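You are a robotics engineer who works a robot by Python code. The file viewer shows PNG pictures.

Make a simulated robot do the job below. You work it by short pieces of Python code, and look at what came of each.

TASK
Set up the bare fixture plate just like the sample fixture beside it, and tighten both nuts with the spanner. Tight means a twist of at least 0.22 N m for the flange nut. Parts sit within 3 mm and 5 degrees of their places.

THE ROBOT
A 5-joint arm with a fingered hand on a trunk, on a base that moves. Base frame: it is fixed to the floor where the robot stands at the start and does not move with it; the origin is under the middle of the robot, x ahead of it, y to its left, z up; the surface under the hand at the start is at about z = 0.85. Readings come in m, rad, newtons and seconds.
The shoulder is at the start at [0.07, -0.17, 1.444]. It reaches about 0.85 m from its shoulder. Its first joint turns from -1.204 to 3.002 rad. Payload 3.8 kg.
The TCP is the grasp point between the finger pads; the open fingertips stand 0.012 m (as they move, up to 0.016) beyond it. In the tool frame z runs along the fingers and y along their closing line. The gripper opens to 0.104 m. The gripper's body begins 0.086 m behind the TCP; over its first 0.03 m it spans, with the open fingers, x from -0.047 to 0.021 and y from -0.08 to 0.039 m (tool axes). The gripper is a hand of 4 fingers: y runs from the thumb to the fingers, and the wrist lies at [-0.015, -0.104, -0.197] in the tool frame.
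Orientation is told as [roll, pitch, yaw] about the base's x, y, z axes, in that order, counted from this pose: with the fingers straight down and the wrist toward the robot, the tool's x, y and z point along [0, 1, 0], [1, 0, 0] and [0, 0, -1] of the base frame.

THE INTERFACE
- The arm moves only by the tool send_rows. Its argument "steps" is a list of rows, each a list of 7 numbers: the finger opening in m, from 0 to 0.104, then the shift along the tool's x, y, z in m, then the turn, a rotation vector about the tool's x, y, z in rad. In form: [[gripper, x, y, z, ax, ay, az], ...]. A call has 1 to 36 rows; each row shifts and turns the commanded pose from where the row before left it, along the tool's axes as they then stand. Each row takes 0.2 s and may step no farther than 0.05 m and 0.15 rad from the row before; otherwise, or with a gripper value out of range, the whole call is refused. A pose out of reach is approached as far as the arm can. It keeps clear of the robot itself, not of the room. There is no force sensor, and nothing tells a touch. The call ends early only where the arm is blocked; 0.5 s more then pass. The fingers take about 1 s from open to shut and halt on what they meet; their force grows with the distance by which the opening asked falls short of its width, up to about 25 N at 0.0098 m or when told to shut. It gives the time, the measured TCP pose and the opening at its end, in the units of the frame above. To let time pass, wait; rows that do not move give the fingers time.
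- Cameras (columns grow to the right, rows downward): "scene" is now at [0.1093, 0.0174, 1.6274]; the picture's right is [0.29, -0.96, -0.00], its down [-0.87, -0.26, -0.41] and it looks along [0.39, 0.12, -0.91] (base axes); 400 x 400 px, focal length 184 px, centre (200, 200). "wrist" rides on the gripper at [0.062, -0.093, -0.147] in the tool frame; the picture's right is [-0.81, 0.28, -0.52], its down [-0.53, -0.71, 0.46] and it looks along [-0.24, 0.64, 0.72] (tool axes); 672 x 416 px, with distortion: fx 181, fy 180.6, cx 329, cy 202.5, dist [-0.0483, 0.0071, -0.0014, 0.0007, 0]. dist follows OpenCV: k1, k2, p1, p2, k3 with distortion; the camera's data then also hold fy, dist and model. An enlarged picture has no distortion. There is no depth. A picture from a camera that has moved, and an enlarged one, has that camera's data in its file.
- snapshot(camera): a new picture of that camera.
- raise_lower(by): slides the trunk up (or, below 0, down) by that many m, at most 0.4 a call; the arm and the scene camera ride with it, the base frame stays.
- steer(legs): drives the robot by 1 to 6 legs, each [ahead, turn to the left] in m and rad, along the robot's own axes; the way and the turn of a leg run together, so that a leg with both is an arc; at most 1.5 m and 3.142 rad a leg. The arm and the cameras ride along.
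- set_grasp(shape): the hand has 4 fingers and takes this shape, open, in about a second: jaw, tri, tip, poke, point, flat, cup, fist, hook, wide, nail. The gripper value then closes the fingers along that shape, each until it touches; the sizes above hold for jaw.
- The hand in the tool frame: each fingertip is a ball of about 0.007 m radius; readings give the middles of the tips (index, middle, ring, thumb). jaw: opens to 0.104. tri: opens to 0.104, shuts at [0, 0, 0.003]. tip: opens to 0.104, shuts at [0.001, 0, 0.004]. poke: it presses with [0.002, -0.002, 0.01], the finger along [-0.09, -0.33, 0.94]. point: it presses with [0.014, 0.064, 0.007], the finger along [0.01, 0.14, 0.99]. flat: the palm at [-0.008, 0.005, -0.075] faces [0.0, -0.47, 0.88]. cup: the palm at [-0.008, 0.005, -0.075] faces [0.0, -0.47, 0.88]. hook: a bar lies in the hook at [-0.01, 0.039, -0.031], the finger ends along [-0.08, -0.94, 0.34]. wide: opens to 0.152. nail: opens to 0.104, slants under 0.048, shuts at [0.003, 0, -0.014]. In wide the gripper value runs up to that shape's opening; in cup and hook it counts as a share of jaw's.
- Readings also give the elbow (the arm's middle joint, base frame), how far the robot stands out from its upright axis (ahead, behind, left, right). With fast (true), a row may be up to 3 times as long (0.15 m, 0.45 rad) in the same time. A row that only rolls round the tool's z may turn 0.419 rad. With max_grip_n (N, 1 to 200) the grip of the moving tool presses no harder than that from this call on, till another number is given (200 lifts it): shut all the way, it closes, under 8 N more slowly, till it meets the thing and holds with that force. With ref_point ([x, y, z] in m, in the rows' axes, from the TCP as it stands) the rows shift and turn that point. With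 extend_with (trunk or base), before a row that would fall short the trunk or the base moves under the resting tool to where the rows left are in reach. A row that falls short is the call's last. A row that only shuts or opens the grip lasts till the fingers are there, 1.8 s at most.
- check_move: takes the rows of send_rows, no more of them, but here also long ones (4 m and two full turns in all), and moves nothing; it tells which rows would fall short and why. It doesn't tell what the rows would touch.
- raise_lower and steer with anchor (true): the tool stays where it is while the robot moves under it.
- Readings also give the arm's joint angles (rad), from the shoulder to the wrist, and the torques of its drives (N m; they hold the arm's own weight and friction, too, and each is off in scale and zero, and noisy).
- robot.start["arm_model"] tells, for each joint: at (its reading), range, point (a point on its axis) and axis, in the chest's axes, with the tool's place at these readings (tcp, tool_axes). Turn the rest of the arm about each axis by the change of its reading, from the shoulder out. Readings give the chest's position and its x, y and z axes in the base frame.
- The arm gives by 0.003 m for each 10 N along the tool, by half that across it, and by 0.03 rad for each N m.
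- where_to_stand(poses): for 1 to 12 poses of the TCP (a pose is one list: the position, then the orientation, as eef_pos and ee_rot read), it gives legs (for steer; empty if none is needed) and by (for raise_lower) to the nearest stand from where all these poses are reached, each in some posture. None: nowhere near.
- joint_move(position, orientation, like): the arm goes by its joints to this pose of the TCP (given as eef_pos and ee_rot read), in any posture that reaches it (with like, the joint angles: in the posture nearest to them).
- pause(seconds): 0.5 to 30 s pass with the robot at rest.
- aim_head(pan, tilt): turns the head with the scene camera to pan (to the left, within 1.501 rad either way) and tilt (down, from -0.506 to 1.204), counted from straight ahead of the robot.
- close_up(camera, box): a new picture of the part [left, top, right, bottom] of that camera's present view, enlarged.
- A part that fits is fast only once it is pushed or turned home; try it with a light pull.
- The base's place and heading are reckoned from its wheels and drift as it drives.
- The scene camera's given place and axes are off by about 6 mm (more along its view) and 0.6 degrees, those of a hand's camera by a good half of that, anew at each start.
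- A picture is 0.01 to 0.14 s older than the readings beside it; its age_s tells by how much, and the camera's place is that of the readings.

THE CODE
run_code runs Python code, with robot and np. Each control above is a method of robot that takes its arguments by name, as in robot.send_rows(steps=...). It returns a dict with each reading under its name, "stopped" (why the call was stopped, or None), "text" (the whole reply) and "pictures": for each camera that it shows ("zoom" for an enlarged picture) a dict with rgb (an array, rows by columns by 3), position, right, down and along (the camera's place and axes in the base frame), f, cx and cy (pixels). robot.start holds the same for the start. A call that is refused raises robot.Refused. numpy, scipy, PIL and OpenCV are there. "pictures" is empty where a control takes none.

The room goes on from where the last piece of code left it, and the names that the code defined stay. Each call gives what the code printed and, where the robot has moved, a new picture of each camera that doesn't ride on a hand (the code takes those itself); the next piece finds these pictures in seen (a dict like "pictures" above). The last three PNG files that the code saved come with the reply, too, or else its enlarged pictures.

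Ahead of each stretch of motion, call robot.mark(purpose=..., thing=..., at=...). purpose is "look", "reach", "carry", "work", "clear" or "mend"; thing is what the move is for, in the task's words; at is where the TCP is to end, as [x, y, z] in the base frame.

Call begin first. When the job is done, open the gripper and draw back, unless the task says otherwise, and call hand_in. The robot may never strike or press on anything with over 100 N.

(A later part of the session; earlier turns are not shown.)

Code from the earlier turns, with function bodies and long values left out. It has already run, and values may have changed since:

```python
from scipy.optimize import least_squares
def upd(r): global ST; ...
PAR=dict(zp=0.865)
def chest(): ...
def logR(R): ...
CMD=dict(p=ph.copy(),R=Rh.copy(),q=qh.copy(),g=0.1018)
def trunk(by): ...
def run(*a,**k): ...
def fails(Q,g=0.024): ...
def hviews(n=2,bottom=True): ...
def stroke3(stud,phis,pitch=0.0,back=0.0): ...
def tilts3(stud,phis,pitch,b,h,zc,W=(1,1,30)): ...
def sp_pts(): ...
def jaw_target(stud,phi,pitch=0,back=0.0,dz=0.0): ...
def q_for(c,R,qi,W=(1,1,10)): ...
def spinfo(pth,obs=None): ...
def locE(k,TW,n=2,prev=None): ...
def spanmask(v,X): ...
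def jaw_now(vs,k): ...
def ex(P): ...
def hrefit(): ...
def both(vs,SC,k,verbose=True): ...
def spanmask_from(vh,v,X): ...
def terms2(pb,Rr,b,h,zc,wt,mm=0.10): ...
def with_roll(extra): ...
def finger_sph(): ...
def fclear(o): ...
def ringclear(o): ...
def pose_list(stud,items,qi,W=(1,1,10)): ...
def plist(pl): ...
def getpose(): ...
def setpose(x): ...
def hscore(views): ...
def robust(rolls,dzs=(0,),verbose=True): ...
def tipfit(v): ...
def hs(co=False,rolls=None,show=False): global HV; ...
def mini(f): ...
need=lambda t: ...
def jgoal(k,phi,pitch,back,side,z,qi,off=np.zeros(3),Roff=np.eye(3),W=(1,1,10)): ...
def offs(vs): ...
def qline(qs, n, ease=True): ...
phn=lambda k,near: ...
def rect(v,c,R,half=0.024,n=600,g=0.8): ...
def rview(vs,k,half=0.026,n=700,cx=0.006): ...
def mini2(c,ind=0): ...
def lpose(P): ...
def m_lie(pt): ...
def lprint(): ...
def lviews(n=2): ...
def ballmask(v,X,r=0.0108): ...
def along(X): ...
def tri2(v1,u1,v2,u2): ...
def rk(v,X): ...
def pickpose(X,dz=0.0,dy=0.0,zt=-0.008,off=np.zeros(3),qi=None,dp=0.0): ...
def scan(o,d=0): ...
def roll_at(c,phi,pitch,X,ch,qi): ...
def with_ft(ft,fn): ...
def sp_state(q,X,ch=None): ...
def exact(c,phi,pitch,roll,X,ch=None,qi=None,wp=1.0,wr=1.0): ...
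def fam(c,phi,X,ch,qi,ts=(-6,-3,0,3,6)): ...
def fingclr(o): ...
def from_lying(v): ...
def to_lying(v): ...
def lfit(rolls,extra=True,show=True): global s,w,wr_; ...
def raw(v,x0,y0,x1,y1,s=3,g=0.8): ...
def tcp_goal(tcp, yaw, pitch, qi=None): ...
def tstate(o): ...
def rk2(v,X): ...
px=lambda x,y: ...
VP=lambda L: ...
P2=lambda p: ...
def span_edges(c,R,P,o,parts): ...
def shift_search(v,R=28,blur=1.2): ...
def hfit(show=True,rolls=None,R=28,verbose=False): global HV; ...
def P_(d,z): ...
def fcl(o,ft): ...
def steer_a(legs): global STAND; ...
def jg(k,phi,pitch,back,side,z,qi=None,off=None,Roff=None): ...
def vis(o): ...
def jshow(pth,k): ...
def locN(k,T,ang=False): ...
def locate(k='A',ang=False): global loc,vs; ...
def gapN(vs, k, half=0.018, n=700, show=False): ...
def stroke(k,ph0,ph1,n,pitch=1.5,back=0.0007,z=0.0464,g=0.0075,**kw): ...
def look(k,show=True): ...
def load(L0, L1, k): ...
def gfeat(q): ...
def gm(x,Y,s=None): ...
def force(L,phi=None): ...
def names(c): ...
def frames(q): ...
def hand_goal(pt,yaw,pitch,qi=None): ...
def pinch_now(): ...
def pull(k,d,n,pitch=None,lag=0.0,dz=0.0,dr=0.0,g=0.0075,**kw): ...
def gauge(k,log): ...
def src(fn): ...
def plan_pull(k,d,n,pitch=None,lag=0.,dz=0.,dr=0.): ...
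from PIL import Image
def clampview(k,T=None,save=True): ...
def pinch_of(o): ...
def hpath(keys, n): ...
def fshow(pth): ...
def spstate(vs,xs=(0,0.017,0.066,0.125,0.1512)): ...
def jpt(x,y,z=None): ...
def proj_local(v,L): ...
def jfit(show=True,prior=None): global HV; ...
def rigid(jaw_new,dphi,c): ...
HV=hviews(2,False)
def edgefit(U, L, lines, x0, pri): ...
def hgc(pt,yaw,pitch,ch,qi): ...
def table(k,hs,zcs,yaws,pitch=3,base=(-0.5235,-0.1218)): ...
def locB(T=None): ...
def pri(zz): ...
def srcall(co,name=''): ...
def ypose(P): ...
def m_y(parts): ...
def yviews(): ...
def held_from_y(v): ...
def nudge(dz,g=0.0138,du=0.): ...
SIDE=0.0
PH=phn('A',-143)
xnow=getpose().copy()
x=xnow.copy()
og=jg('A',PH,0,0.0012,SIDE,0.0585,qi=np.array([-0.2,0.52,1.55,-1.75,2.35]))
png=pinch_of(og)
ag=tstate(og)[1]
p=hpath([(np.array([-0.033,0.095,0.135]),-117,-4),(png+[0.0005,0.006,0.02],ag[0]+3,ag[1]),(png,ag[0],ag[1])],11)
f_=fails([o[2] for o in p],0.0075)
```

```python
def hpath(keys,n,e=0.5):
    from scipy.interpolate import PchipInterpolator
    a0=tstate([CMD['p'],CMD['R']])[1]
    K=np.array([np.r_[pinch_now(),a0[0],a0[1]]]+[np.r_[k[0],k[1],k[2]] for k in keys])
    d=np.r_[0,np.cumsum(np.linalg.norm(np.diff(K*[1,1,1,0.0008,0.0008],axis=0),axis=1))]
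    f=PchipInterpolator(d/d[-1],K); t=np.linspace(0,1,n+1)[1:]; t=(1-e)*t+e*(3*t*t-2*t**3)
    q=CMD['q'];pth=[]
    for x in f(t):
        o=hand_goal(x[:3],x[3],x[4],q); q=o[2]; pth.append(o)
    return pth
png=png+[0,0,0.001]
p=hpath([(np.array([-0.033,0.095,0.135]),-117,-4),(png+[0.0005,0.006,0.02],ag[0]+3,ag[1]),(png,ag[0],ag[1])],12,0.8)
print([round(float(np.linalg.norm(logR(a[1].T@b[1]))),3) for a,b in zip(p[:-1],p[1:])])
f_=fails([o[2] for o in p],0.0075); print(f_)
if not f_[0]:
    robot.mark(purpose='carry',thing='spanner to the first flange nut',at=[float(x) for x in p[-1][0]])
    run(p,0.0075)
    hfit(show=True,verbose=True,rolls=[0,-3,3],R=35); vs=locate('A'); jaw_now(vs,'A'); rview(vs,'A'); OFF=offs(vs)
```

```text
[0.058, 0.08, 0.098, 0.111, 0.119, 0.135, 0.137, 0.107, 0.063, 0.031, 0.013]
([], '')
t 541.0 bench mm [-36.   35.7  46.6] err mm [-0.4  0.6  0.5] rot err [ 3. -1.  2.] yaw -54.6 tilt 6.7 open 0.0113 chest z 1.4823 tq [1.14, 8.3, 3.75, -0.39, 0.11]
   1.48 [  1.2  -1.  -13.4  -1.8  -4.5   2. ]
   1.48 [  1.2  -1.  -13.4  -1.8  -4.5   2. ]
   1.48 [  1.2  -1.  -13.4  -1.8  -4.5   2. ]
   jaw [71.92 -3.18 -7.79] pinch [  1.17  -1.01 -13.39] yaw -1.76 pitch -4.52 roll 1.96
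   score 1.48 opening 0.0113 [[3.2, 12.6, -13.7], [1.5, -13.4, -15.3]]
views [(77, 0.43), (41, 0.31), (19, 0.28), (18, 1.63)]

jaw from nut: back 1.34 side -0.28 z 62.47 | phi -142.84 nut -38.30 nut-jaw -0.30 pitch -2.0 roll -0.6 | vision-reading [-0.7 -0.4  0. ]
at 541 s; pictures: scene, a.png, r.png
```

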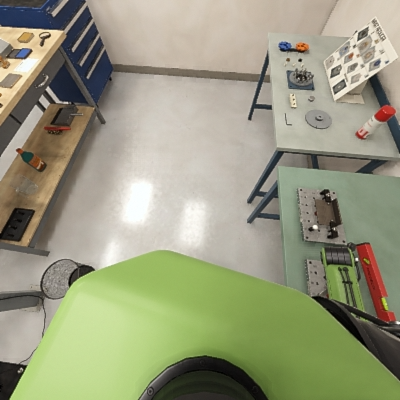

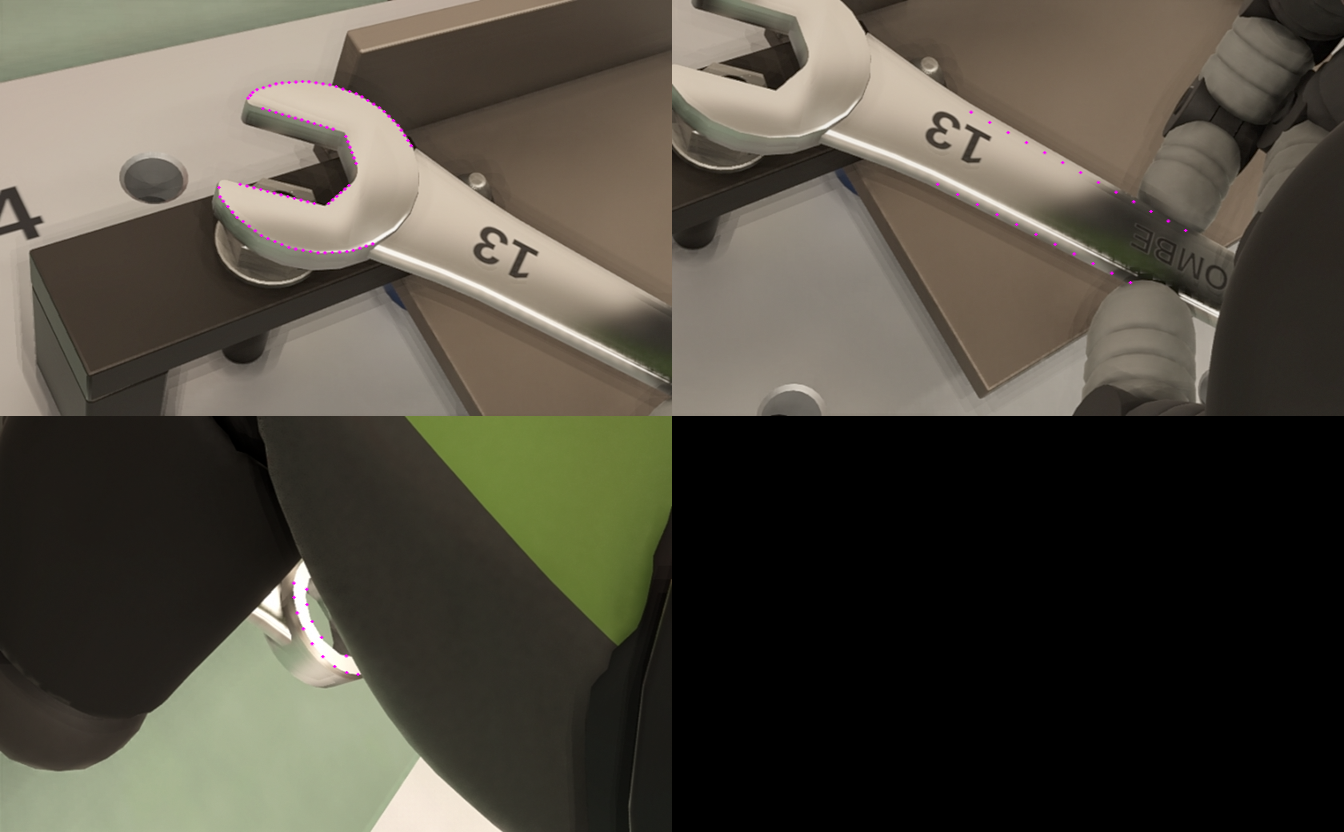

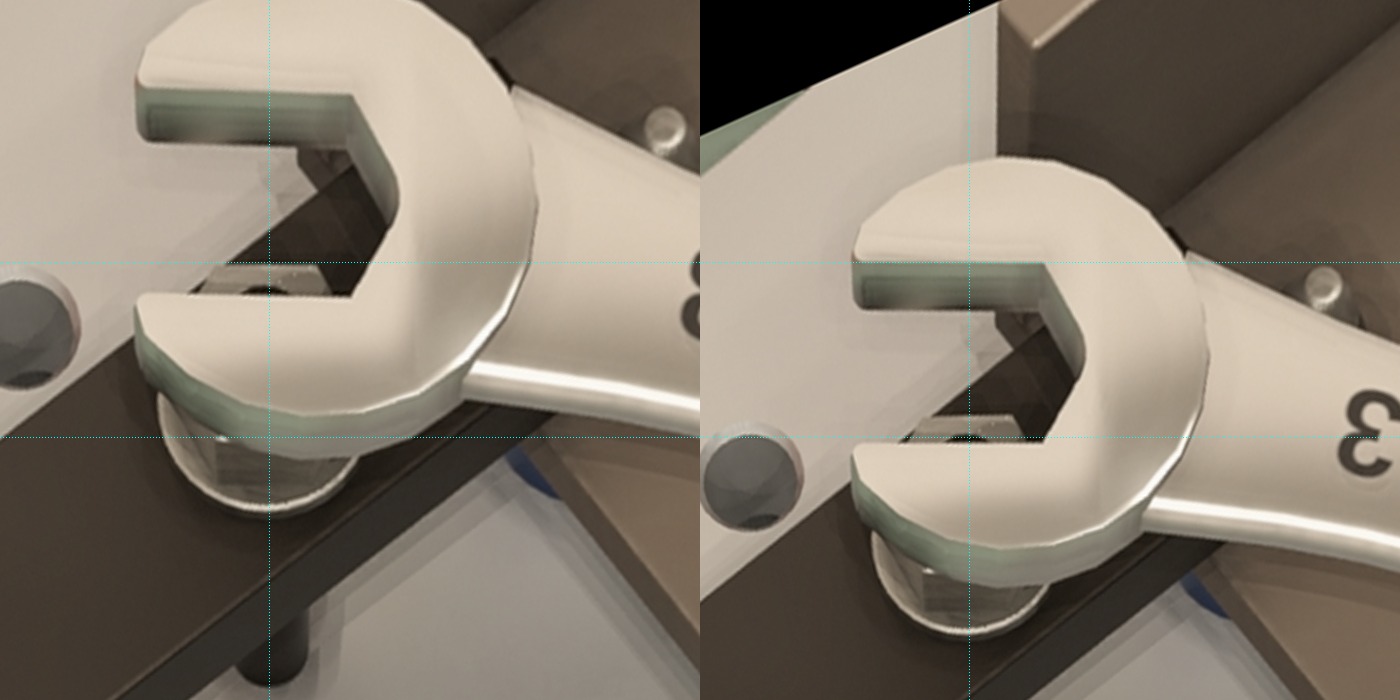

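```python
def jmove(k,phi,pitch,back,side,z,n,g=0.0075,e=0.5,mid=None):
    og=jg(k,phi,pitch,back,side,z); png=pinch_of(og); ag=tstate(og)[1]
    keys=[(png,ag[0],ag[1])]
    if mid is not None:
        om=jg(k,*mid); am=tstate(om)[1]; keys=[(pinch_of(om),am[0],am[1])]+keys
    p=hpath(keys,n,e); f_=fails([o[2] for o in p],g)
    if f_[0]: print('FAIL',f_); return None
    jshow(p[-1:],k); return p
def see(k,R=30):
    global OFF
    hfit(show=False,verbose=False,rolls=[0,-3,3],R=R); vs=locate(k); jaw_now(vs,k); rview(vs,k,0.02,700,0.004); OFF=offs(vs); return vs
p=jmove('A',PH,0.5,0.0013,0.0,0.0522,4)
robot.mark(purpose='work',thing='first flange nut: set the spanner on for a second bite',at=[float(x) for x in p[-1][0]])
run(p,0.0075); vs=see('A')
```

```text
back 1.3 side -0.0 z 52.2 phi -143.1 pitch 0.5 roll 0.2 jawtilt 0.1 | ring bottom 46.8, 80 from ball | finger flange 46.2 other 13.2 [-0.24  0.52  1.58 -1.79  2.38]
t 542.3 bench mm [-34.9  33.5  38.1] err mm [ 1.2 -1.2 -0.8] rot err [-1. -1.  2.] yaw -54.8 tilt 4.6 open 0.0113 chest z 1.4823 tq [1.61, 8.35, 3.5, -0.57, 0.08]
   jaw [71.92 -3.23 -7.47] pinch [  1.2   -0.95 -13.32] yaw -1.85 pitch -4.72 roll 1.98
   score 1.52 opening 0.0113 [[3.2, 12.6, -13.7], [1.5, -13.4, -15.3]]
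views [(74, 0.5), (41, 0.45), (17, 0.47), (30, 0.83)]

jaw from nut: back 1.74 side 0.49 z 50.47 | phi -143.17 nut -38.30 nut-jaw 0.03 pitch 0.8 roll 0.2 | vision-reading [-2.3  0.9  0. ]
at 542 s; pictures: scene, r.png
```

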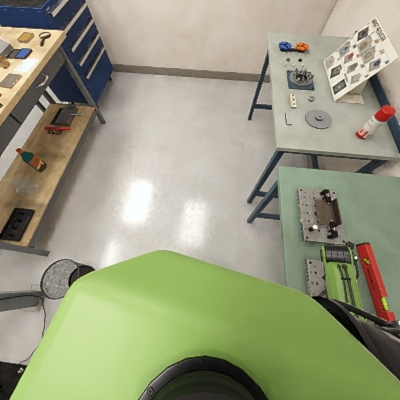

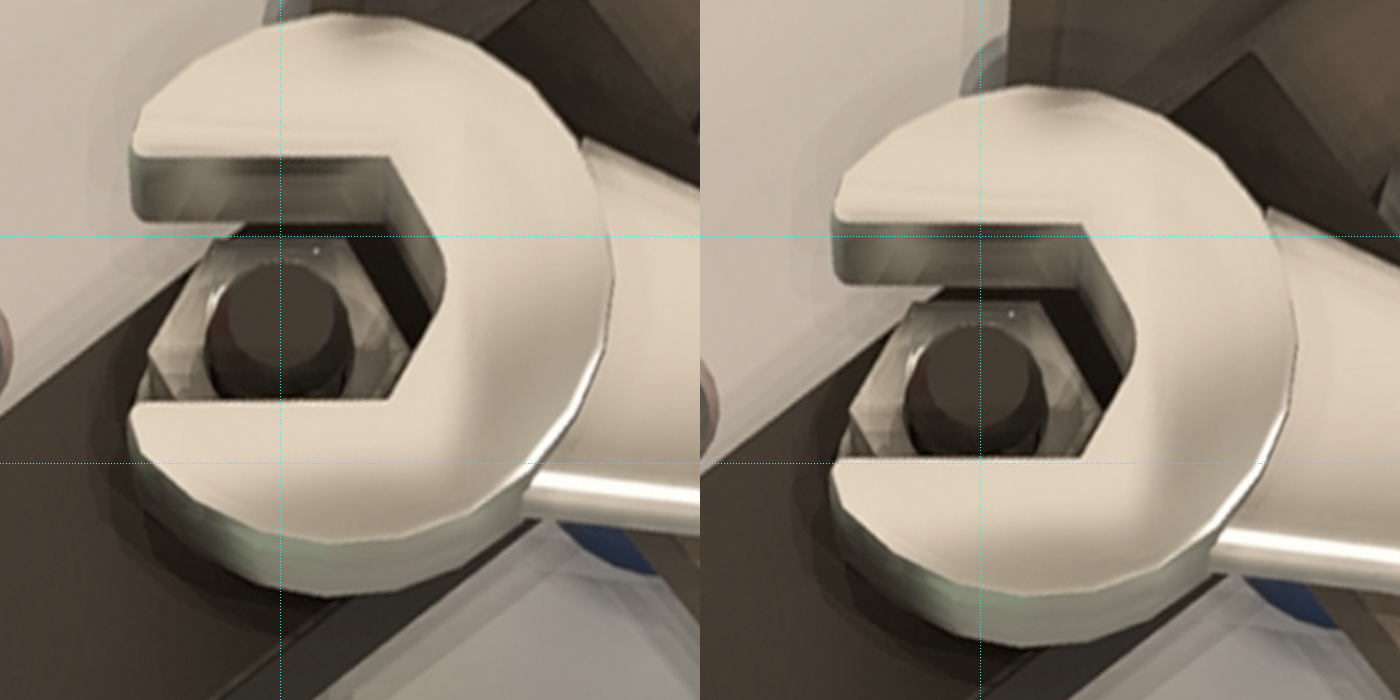

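```python
p=jmove('A',PH,0.5,0.0013,-0.0001,0.0462,4,mid=(PH,0.6,0.0015,-0.00015,0.0498))
run(p,0.0075); vs=see('A')
```

```text
back 1.3 side -0.1 z 46.2 phi -143.1 pitch 0.5 roll -0.3 jawtilt -0.4 | ring bottom 40.8, 80 from ball | finger flange 44.8 other 7.1 [-0.24  0.52  1.56 -1.76  2.39]
t 543.3 bench mm [-35.2  34.1  35.5] err mm [ 1.  -1.3  1.2] rot err [-1. -0.  3.] yaw -54.7 tilt 4.5 open 0.0113 chest z 1.4823 tq [2.06, 7.93, 3.26, -0.39, 0.08]
   jaw [ 72.46  -0.58 -10.64] pinch [  1.51  -0.93 -13.33] yaw 0.29 pitch -2.17 roll 2.41
   score 1.51 opening 0.0113 [[3.2, 12.6, -13.7], [3.3, -12.4, -15.1]]
views [(75, 0.47), (40, 0.46), (17, 0.37), (27, 2.07)]

jaw from nut: back 1.84 side 2.73 z 50.34 | phi -145.16 nut -38.30 nut-jaw 2.02 pitch -2.0 roll -0.8 | vision-reading [-2.   0.6 -1. ]
at 543 s; pictures: scene, r.png
```

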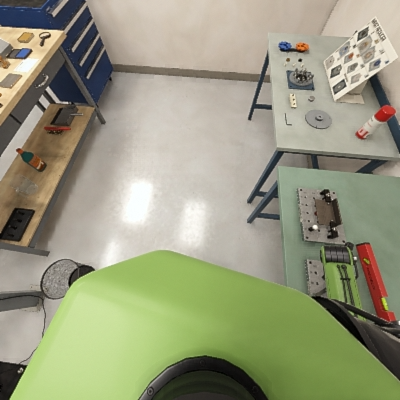

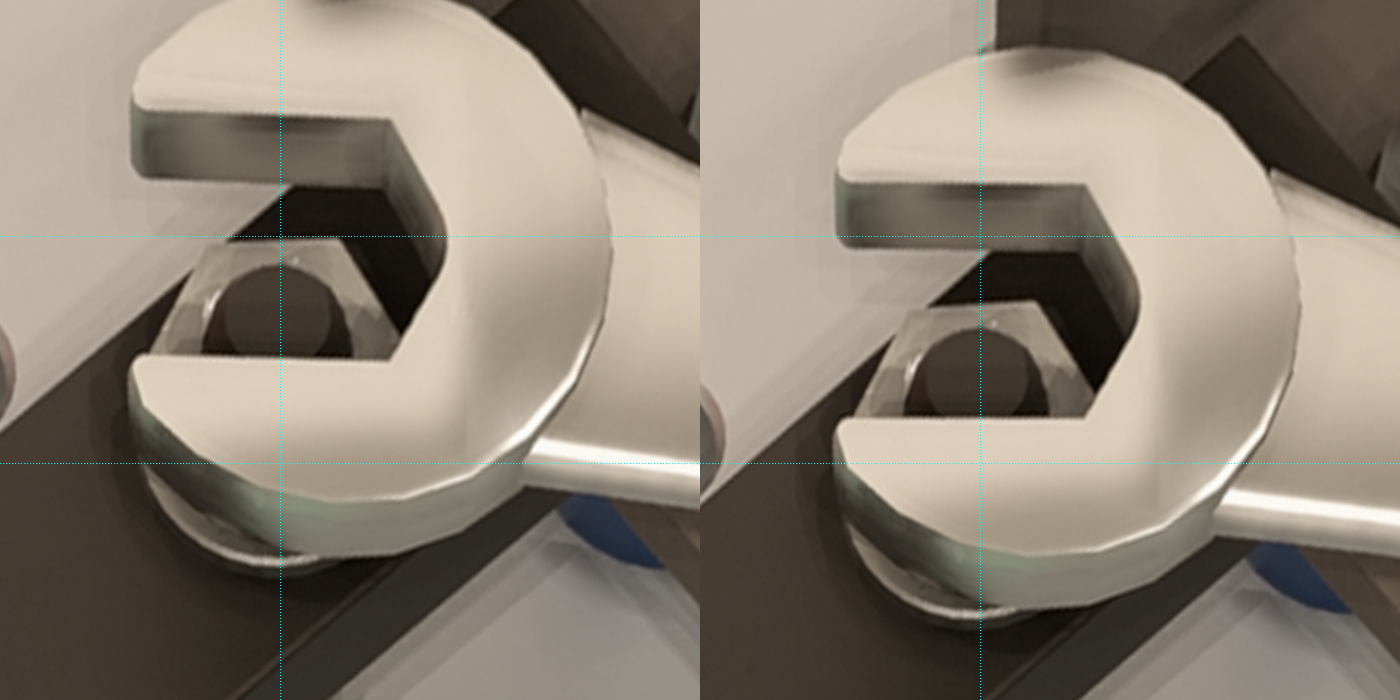

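```python
p=jmove('A',PH,0.0,0.0013,-0.0002,0.0478,4,e=0.3)
run(p,0.0075); vs=see('A')
```

```text
back 1.3 side -0.2 z 47.8 phi -143.1 pitch 0.0 roll -0.4 jawtilt -0.4 | ring bottom 41.1, 80 from ball | finger flange 43.7 other 7.9 [-0.23  0.52  1.56 -1.77  2.33]
t 544.2 bench mm [-37.7  33.2  35. ] err mm [-0.7 -2.3  0.7] rot err [ 3. -3. -0.] yaw -52.9 tilt 3.2 open 0.0113 chest z 1.4823 tq [1.54, 8.59, 3.67, -0.39, 0.05]
   jaw [ 72.5   -0.8  -13.18] pinch [  1.5   -1.02 -13.34] yaw 0.18 pitch -0.13 roll 2.66
   score 1.50 opening 0.0113 [[3.2, 12.6, -13.7], [3.3, -12.4, -15.1]]
views [(78, 0.5), (41, 0.53), (17, 0.33), (37, 1.29)]

jaw from nut: back 1.66 side -0.11 z 50.32 | phi -143.04 nut -38.30 nut-jaw -0.10 pitch -2.4 roll -0.7 | vision-reading [-0.1  1.1 -1. ]
at 544 s; pictures: scene, r.png
```

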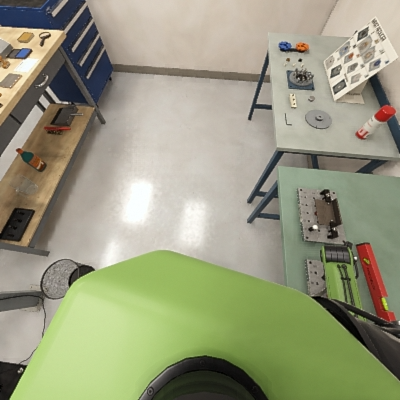

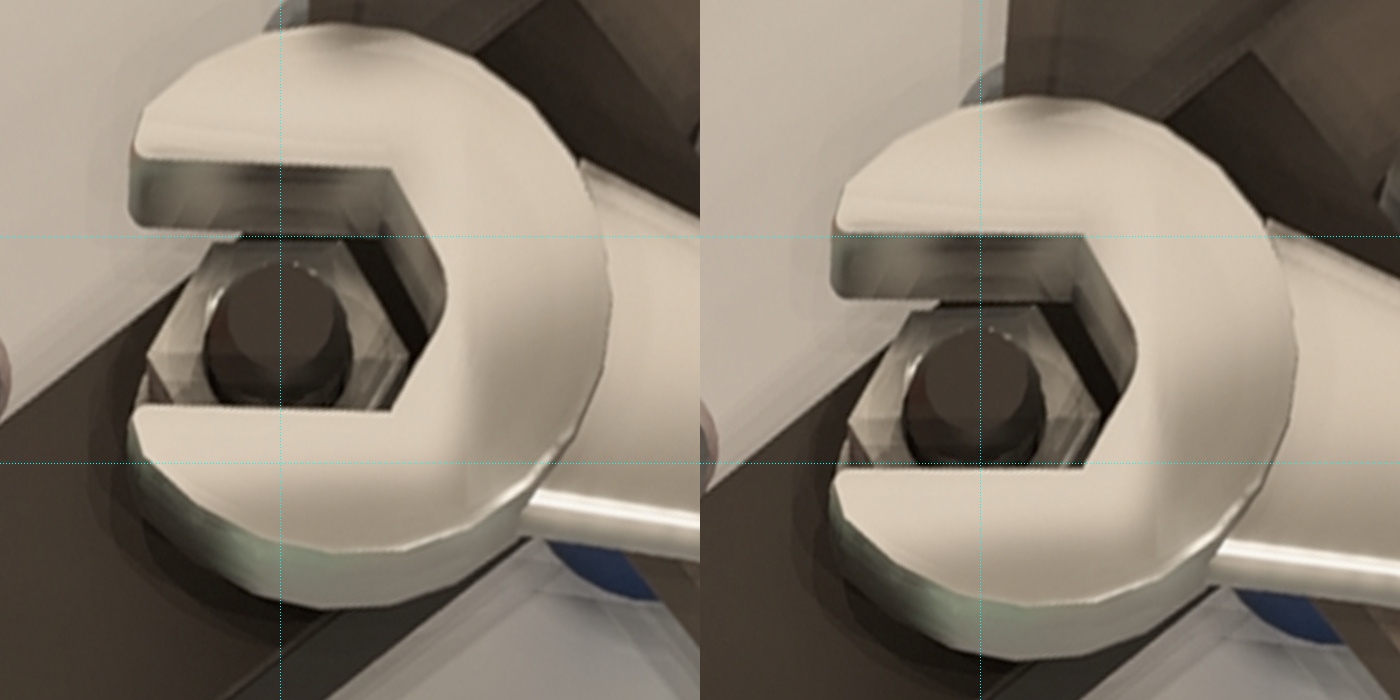

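```python
p=jmove('A',PH,0.0,0.0014,-0.00055,0.0463,4,e=0.3,mid=(PH,-1.9,0.0015,-0.0005,0.0494))
run(p,0.0075); vs=see('A')
```

```text
back 1.4 side -0.6 z 46.3 phi -143.1 pitch -0.0 roll 0.3 jawtilt 0.3 | ring bottom 39.6, 81 from ball | finger flange 43.2 other 7.0 [-0.2   0.51  1.52 -1.8   2.29]
t 545.4 bench mm [-38.4  35.2  33.7] err mm [-0.8 -0.4  0.5] rot err [-1.  1.  3.] yaw -52.7 tilt 2.9 open 0.0113 chest z 1.4823 tq [2.46, 7.99, 3.26, -0.55, 0.05]
   jaw [ 72.47   0.03 -11.98] pinch [  1.49  -1.12 -13.41] yaw 0.93 pitch -1.15 roll 2.74
   score 1.60 opening 0.0113 [[3.2, 12.6, -13.7], [3.3, -12.4, -15.1]]
views [(79, 0.57), (41, 0.68), (16, 0.56), (58, 0.86)]

jaw from nut: back 0.88 side -0.30 z 44.63 | phi -143.86 nut -38.30 nut-jaw 0.71 pitch 1.3 roll 0.2 | vision-reading [-0.1 -0.  -0.7]
at 545 s; pictures: scene, r.png
```

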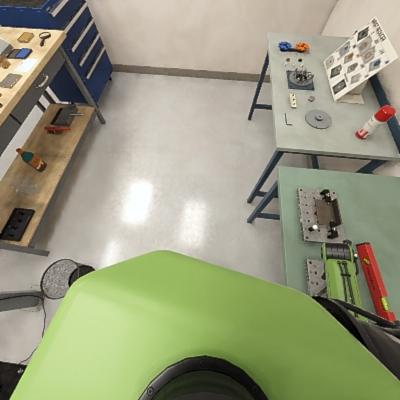

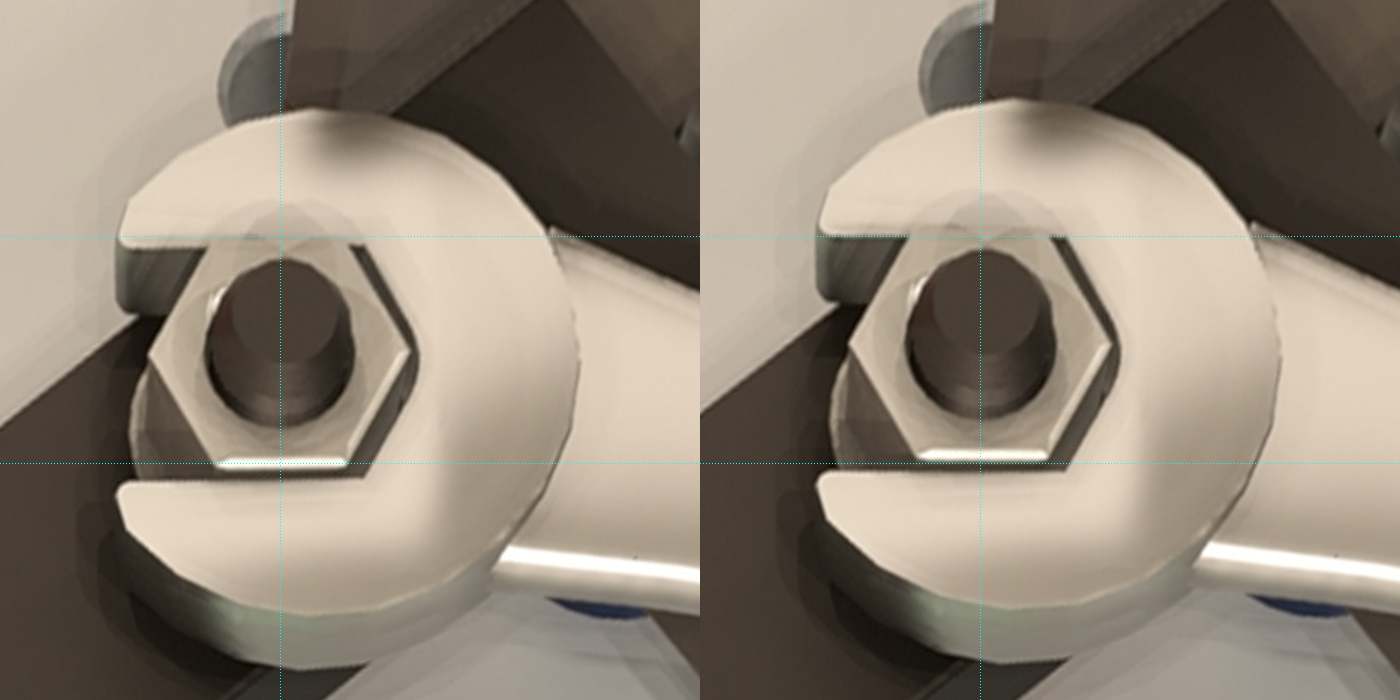

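```python
LOGA2=[]; F0=force(ST,-143.9); print('unloaded',F0)
p=plan_pull('A',-19,6,-2.0,1.5,dz=-0.0005); print(tstate(p[-1])[1].round(1), p[-1][2].round(3))
robot.mark(purpose='work',thing='first flange nut: tighten with the spanner',at=[float(x) for x in p[-1][0]])
pull('A',-19,6,-2.0,1.5,dz=-0.0005)
x=getpose().copy(); x[4]-=1.5; x[3]+=0.2; x[1]+=0.0016; setpose(x)
PAR['kAa']-=np.radians(15)
vs=gauge('A',LOGA2)
```

```text
unloaded (np.float64(-0.1446259555250578), np.float64(0.38325572011934544), array([ 0.5068, -0.0211,  0.0003, -0.0869, -0.0154]))
[-160.4   -2.     5.9] [-0.034  0.448  1.353 -1.938  2.504]
t 547.0 bench mm [-48.1  55.   32. ] err mm [ 0.3 -1.3 -0.8] rot err [-1. -1.  1.] yaw -70.4 tilt 6.3 open 0.0117 chest z 1.4826 tq [5.7, 6.39, 4.53, -0.12, 0.03]
   jaw [ 72.73   0.67 -10.32] pinch [  1.77   1.29 -12.6 ] yaw -0.50 pitch -1.84 roll 5.54
   score 1.70 opening 0.0117 [[2.5, 14.5, -12.5], [2.9, -11.3, -16.3]]
views [(45, 0.45), (39, 0.67), (12, 0.4), (57, 0.79)]
kAa=-920.95(18.66)
jaw from nut: back 0.84 side -0.20 z 44.59 | phi -160.14 nut -52.77 nut-jaw 2.53 pitch -0.2 roll 0.4 | vision-reading [-1.  -0.  -0.4]
force 3.46 +- 0.35 N -> 0.242 N m; handle shift 1.28 mm; lever 69.9 [ 1.82 -1.22  1.23  0.47 -0.04]
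at 547 s; pictures: scene, r.png
```

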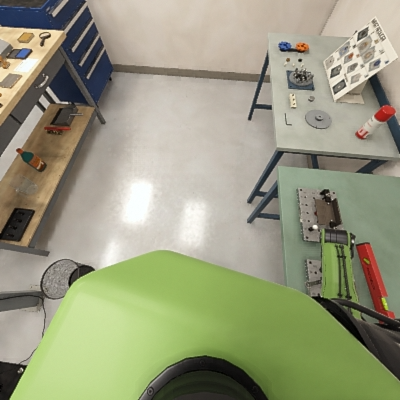

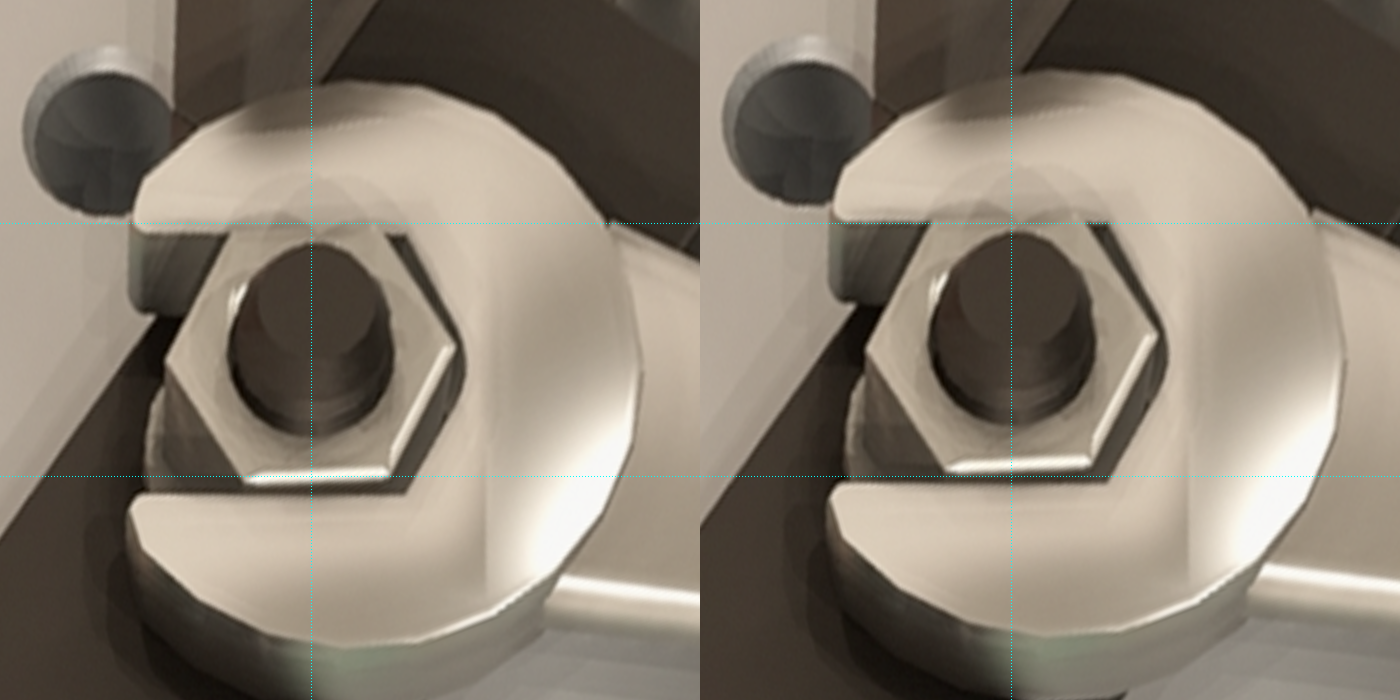

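```python
print(tstate([CMD['p'],CMD['R']]), CMD['q'], pinch_now())
for d,pitch,lag in [(-12,-4,4),(-14,-5,5),(-16,-6,6),(-18,-6,8),(-18,-7,7),(-20,-7,9)]:
    p=plan_pull('A',d,5,pitch,lag)
    print(d,pitch,lag, tstate(p[-1])[1].round(1), p[-1][2].round(3))
```

```text
(array([-0.0485,  0.0564,  0.0327]), array([-160.4218,   -2.0007,    5.9275])) [-0.0344  0.4471  1.3529 -1.9378  2.5046] [-0.0466  0.0587  0.0472]
-12 -4 4 [-168.4   -4.     7.1] [ 0.056  0.422  1.246 -1.975  2.615]
-14 -5 5 [-169.4   -5.     6.6] [ 0.059  0.419  1.246 -1.971  2.641]
-16 -6 6 [-170.4   -6.     6.1] [ 0.062  0.417  1.246 -1.968  2.666]
-18 -6 8 [-170.4   -6.     5.8] [ 0.067  0.415  1.243 -1.965  2.665]
-18 -7 7 [-171.4   -7.     5.5] [ 0.065  0.414  1.247 -1.963  2.691]
-20 -7 9 [-171.4   -7.     5.2] [ 0.069  0.413  1.244 -1.96   2.691]
at 547 s; pictures: none, as the robot has not moved
```

```python
p=plan_pull('A',-18,6,-6,8,dz=-0.0006)
robot.mark(purpose='work',thing='first flange nut: tighten with the spanner',at=[float(x) for x in p[-1][0]])
pull('A',-18,6,-6,8,dz=-0.0006)
x=getpose().copy(); x[4]-=4; x[3]+=7.3; x[1]+=0.0003; setpose(x)
PAR['kAa']-=np.radians(17.3)
vs=gauge('A',LOGA2)
```

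```text
t 548.5 bench mm [-52.1  77.2  31.1] err mm [-0.9 -1.6 -0.8] rot err [-6. -2. -1.] yaw -80.8 tilt 8.5 open 0.012 chest z 1.4819 tq [8.28, 6.32, 4.72, 0.16, 0.08]
   jaw [71.81  9.15 -4.52] pinch [  1.62   1.72 -12.26] yaw 6.04 pitch -6.25 roll 4.97
   score 1.70 opening 0.012 [[3.7, 15.4, -13.0], [2.9, -11.3, -16.3]]
views [(33, 0.44), (21, 0.26), (16, 0.31), (57, 1.5)]
kAa=-1192.67(22.25)
jaw from nut: back 0.75 side -0.31 z 44.34 | phi -177.16 nut -68.34 nut-jaw 3.98 pitch -0.2 roll 0.4 | vision-reading [-0.3 -0.4  0.5]
force 4.68 +- 0.32 N -> 0.325 N m; handle shift 1.95 mm; lever 69.5 [ 3.1  -0.98  1.39  0.79  0.01]
at 549 s; pictures: scene, r.png
```

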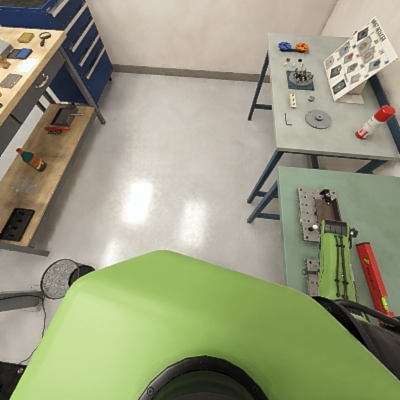

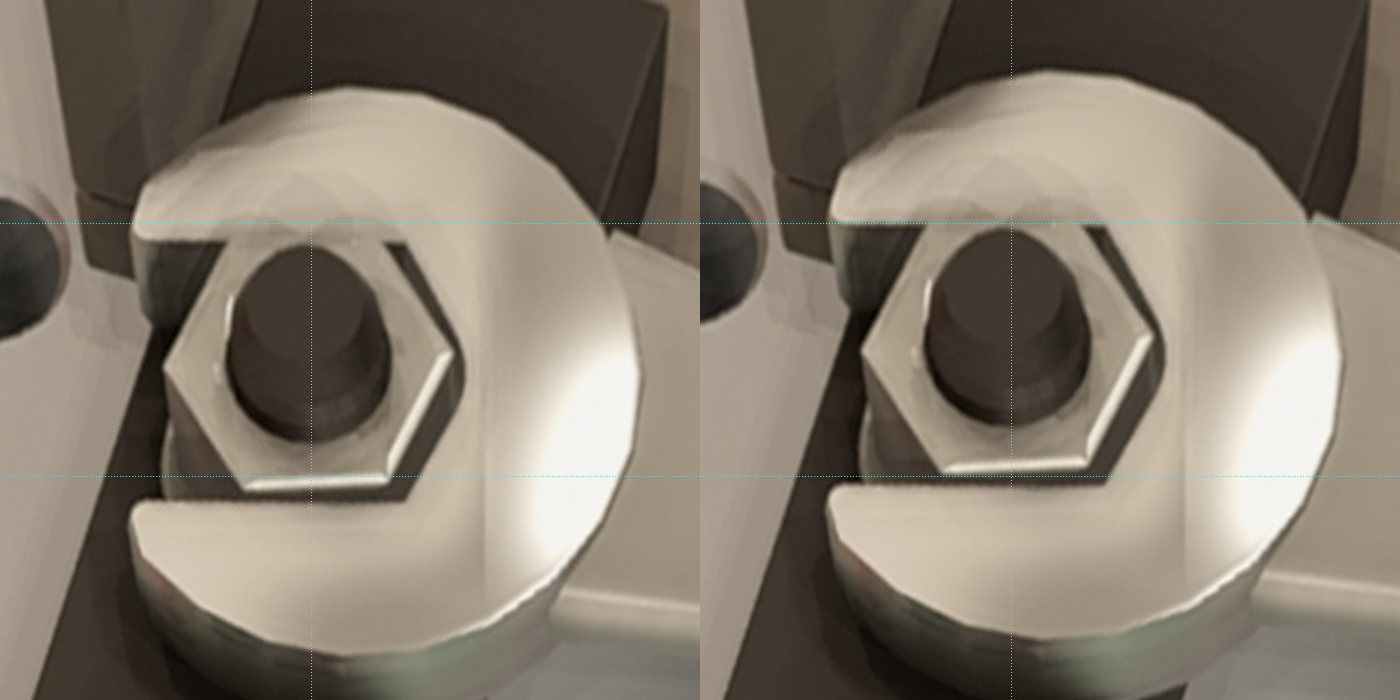

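```python
p=plan_pull('A',5.6,3,-5.8,-6.0); print(tstate(p[-1])[1].round(1), p[-1][2].round(3))
robot.mark(purpose='clear',thing='first flange nut: take the spanner off',at=[float(x) for x in p[-1][0]])
pull('A',5.6,3,-5.8,-6.0)
x=getpose().copy(); x[3]-=3; x[1]-=0.0027; x[2]-=0.0008; setpose(x)
vs=gauge('A',LOGA2); OFF=offs(vs)
ys=[-42,-57,-72,-87,-102,-117,-132]; print('          ',''.join('%6d '%y for y in ys))
for pt in (-6,-2): print(pt); table('E',[56,58,60,62],[1.46,1.44,1.42,1.40],ys,pitch=pt)
```

```text
[-170.8   -5.8    7.1] [ 0.065  0.42   1.232 -1.975  2.665]
t 549.4 bench mm [-51.3  73.3  32.2] err mm [-0.3  1.7  0.2] rot err [ 1. -1. -1.] yaw -81.2 tilt 9.2 open 0.0111 chest z 1.4822 tq [5.86, 7.79, 3.21, -0.74, 0.05]
   jaw [72.45  4.58 -4.17] pinch [  2.07  -0.14 -12.27] yaw 3.84 pitch -6.54 roll 5.91
   score 1.64 opening 0.0111 [[3.3, 13.2, -12.7], [3.0, -12.1, -16.0]]
views [(32, 0.3), (20, 0.37), (15, 0.24), (58, 1.71)]
kAa=-1179.48(22.18)
jaw from nut: back 0.78 side -0.19 z 44.26 | phi -175.52 nut -67.58 nut-jaw 3.10 pitch 0.2 roll 0.6 | vision-reading [-1.1 -0.8 -0. ]
force -0.16 +- 0.32 N -> -0.011 N m; handle shift -0.03 mm; lever 70.2 [ 0.77  0.46 -0.09 -0.1  -0.02]
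              -42    -57    -72    -87   -102   -117   -132 
-6
E 56 1.46   19.6    8.5    2.8   -0.5   -2.9   -5.0   -6.9 
E 56 1.44   16.4    7.0    2.4   -0.1   -1.8   -3.7   -5.5 
E 56 1.42   13.0    5.0    1.6    0.3   -0.7   -2.2   -4.0 
E 56 1.4    8.9    2.0    0.0    0.5    0.6   -0.6   -2.5 
E 58 1.46   16.1    6.3    1.4   -1.2   -2.9   -4.4   -5.8 
E 58 1.44   12.9    4.5    0.7   -0.9   -1.9   -3.0   -4.3 
E 58 1.42    9.2    2.2   -0.5   -0.7   -0.7   -1.5   -2.8 
E 58 1.4    4.5   -2.0   -3.4   -1.0    0.5    0.2   -1.1 
E 60 1.46   12.8    4.1   -0.1   -2.0   -3.0   -3.9   -4.7 
E 60 1.44    9.4    2.1   -1.1   -1.9   -2.0   -2.4   -3.2 
E 60 1.42    5.5   -0.9   -2.9   -2.0   -0.9   -0.8   -1.5 
E 60 1.4   -0.2   -7.7* -10.3* -12.0*  -9.2* -13.5* -25.6*
E 62 1.46    9.7    1.9   -1.6   -2.9   -3.2   -3.4   -3.6 
E 62 1.44    6.2   -0.4   -3.0   -3.1   -2.2   -1.9   -2.0 
E 62 1.42    1.7   -4.3   -6.0   -3.8   -1.2   -0.2   -0.2 
E 62 1.4   -5.6* -40.6* -45.0* -47.8* -50.4* -53.0* -55.5*
-2
E 56 1.46   17.4    7.5    2.6   -0.4   -2.6   -4.5   -6.0 
E 56 1.44   14.6    6.4    2.5    0.4   -1.4   -3.1   -4.7 
E 56 1.42   11.5    4.9    2.3    1.1   -0.0   -1.6   -3.2 
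E 56 1.4    7.9    2.6    1.5    1.8    1.4   -0.0   -1.7 
E 58 1.46   14.0    5.6    1.4   -0.8   -2.4   -3.7   -4.8 
E 58 1.44   11.2    4.2    1.2   -0.1   -1.1   -2.2   -3.3 
E 58 1.42    7.9    2.4    0.6    0.5    0.2   -0.7   -1.8 
E 58 1.4    3.6   -0.9   -0.9    1.0    1.7    1.0   -0.2 
E 60 1.46   10.9    3.6    0.2   -1.3   -2.2   -2.9   -3.5 
E 60 1.44    7.9    2.0   -0.3   -0.8   -0.9   -1.4   -1.9 
E 60 1.42    4.4   -0.4   -1.3   -0.3    0.4    0.2   -0.3 
E 60 1.4   -1.0   -5.8*  -4.6*  -0.1    1.9    2.0    1.3 
E 62 1.46    7.9    1.6   -1.1   -1.9   -2.1   -2.2   -2.2 
E 62 1.44    4.8   -0.3   -1.8   -1.5   -0.8   -0.6   -0.6 
E 62 1.42    0.7   -3.4   -3.6   -1.3    0.6    1.1    1.1 
E 62 1.4   -6.6* -12.7*  -7.2*  -8.8*  -3.4* -11.5* -22.6*
at 549 s; pictures: scene, r.png
```

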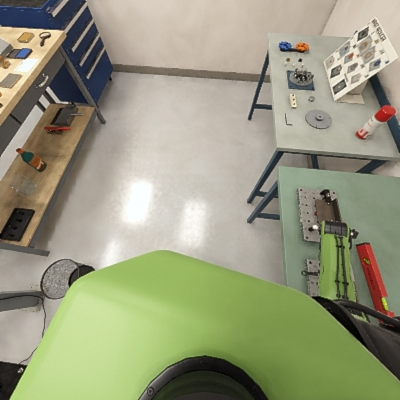

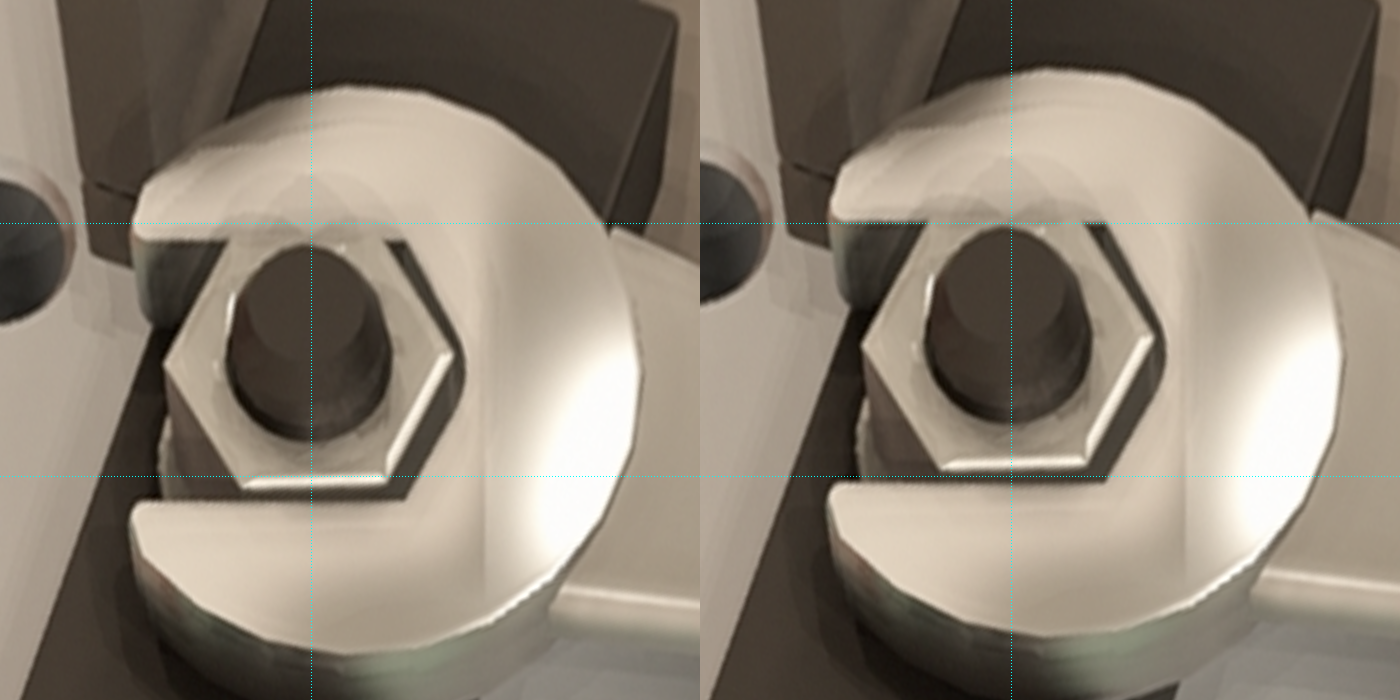

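```python
PAR['kAa']=np.radians(-68.5)
a=np.radians(-174.0)+PAR['jA']; d=np.array([np.cos(a),np.sin(a),0]); t_=np.array([-np.sin(a),np.cos(a),0])
pn=pinch_now(); print(d,t_)
p=hpath([(pn+0.007*d+0.0011*t_+[0,0,0.0003],-170.3,-6.0),(pn+0.017*d+0.0013*t_+[0,0,0.0015],-170.0,-6.6)],4)
fshow(p)
f_=fails([o[2] for o in p],0.0075); print(f_)
if not f_[0] and min(o[2][3] for o in p)>-1.995:
    robot.mark(purpose='clear',thing='first flange nut: take the spanner off',at=[float(x) for x in p[-1][0]])
    run(p,0.0075)
    x=getpose().copy(); x[3]=0.; x[5]=8; setpose(x)
    hfit(show=True,verbose=True,R=50,rolls=[0,-3,3]); vs=locate('A',ang=True); jaw_now(vs,'A')
```

```text
[-0.9346 -0.3558  0.    ] [ 0.3558 -0.9346  0.    ]
[-52.9  71.9  46.5] [-170.5   -5.9    6.8] [ 0.052  0.417  1.252 -1.977  2.669] [77.2874 13.1433 56.8537 13.1408]
[-57.4  69.6  46.8] [-170.2   -6.1    6.5] [ 0.032  0.413  1.283 -1.982  2.676] [81.6419 16.4475 61.1392 17.0352]
[-62.1  67.6  47.4] [-170.1   -6.3    6. ] [ 0.013  0.409  1.315 -1.987  2.686] [86.2069 20.3584 65.6806 20.6077]
[-65.3  66.5  47.9] [-170.    -6.6    5.7] [ 0.     0.406  1.337 -1.99   2.694] [89.4561 23.2354 68.9352 23.0963]
([], '')
t 550.7 bench mm [-66.4  64.4  34. ] err mm [-0.1 -0.4  0.7] rot err [-2.  2.  0.] yaw -80.3 tilt 8.6 open 0.0111 chest z 1.4822 tq [4.99, 6.85, 3.41, -0.57, 0.1]
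   2.71 [ 2.2  1.  -5.6  3.8 -6.4  0.3]
   3.53 [ 1.7 -0.7 -7.2  2.8 -4.   6.9]
   3.71 [ 1.8 -1.  -7.1  3.8 -5.1 10.5]
   jaw [72.6   5.67  2.29] pinch [ 2.2   0.98 -5.65] yaw 3.82 pitch -6.40 roll 0.33
   score 2.71 opening 0.0111 [[3.3, 13.2, -12.7], [3.0, -12.1, -16.0]]
views [(57, 0.47), (11, 2.45), (13, 0.74), (63, 0.41)]
kAa=-1203.42(16.41)
jaw from nut: back 16.43 side 2.80 z 39.77 | phi -174.57 nut -68.95 nut-jaw 0.78 pitch -0.5 roll 4.9 | vision-reading [-0.5  0.6 -0.7]
at 551 s; pictures: scene, a.png
```

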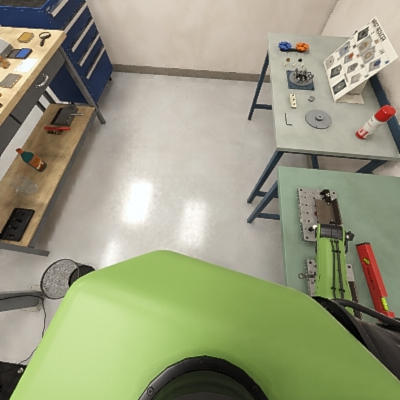

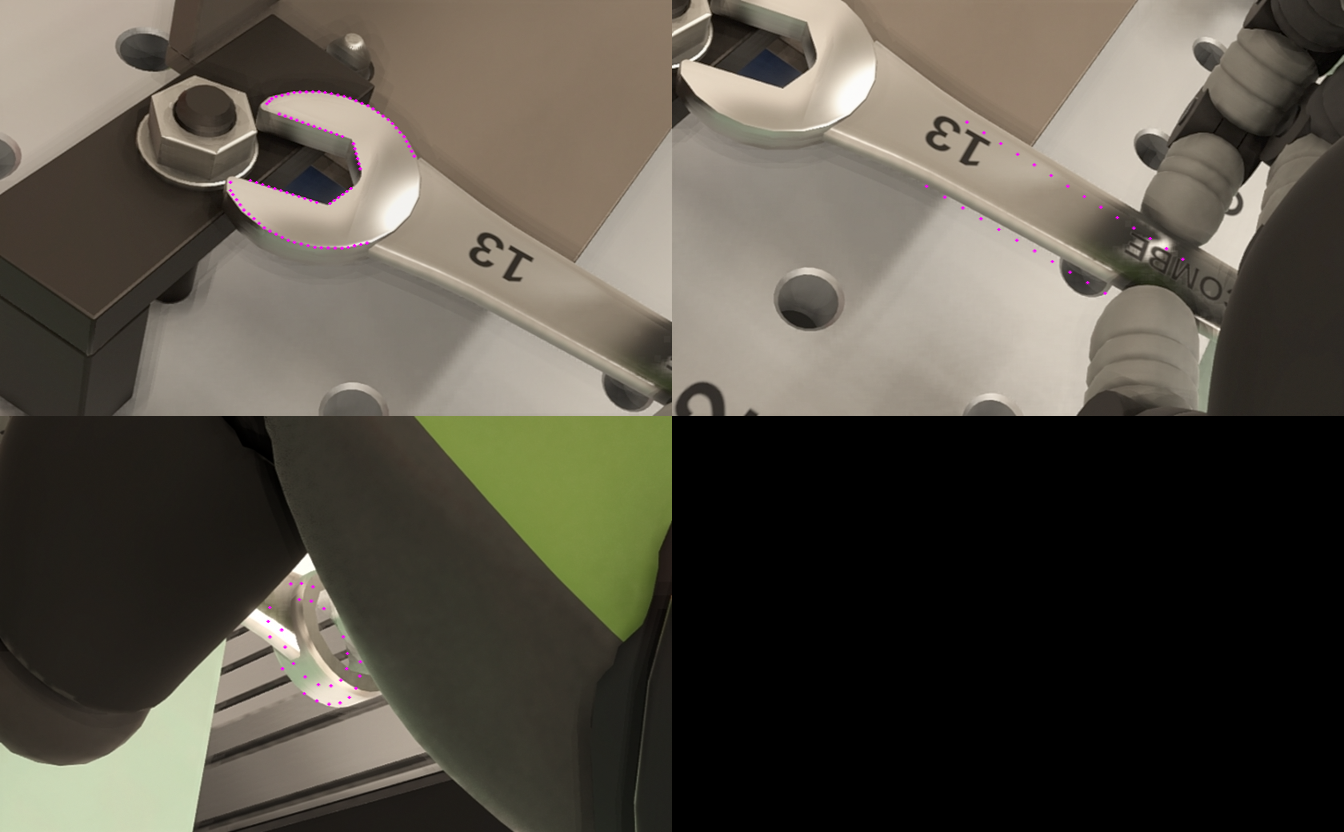

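```python
def hfit2(x0,rolls=(0,-3,3),show=True):
    # jaw from a wide search with the pinch point fixed, then the usual narrow fit
    global HV
    setpose(np.array(x0)); HV=hviews(2,False); HV[0].keep=None
    x=getpose().copy()
    uv=lambda: proj_local(HV[0],[[0,0,0.0027]])[0]
    a=uv()+shift_search(HV[0],60)
    best=None
    for dy in np.linspace(-5,5,11):   # the jaw's ray leaves one freedom: try along it, judge by the ring
        def f(z):
            setpose(np.r_[x[0]+z[1]*1e-3,x[1:3],x[3]+dy,z[0],x[5]]); return uv()-a
        s=least_squares(f,[x[4],0.]); f(s.x)
        if best is None or abs(s.x[1])<best[0]: best=(abs(s.x[1]),getpose().copy())
    setpose(best[1]); print('start',(best[1]*[1e3,1e3,1e3,1,1,1]).round(1))
    hfit(show=show,verbose=True,R=10,rolls=list(rolls))
hfit2([0.002,-0.0007,-0.0123,2,-6.5,5],rolls=(0,-4,4)); vs=locate('A',ang=True); jaw_now(vs,'A')
```

```text
start [  1.9  -0.7 -12.3   2.   -7.1   4.9]
   1.26 [  2.   -0.4 -12.    2.2  -7.5   3.3]
   1.26 [  2.   -0.4 -12.    2.2  -7.5   3.3]
   1.26 [  2.   -0.4 -12.    2.2  -7.5   3.3]
   jaw [72.36  2.3  -2.77] pinch [  2.01  -0.39 -11.98] yaw 2.19 pitch -7.43 roll 3.29
   score 1.26 opening 0.0111 [[3.3, 13.2, -12.7], [3.0, -12.1, -16.0]]
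views [(57, 0.49), (11, 2.42), (13, 0.75), (63, 0.47)]
kAa=-1204.41(16.50)
jaw from nut: back 16.45 side -1.56 z 44.41 | phi -173.06 nut -69.01 nut-jaw -0.79 pitch 0.7 roll 2.1 | vision-reading [-0.5  0.6 -0.7]
at 551 s; pictures: a.png
```

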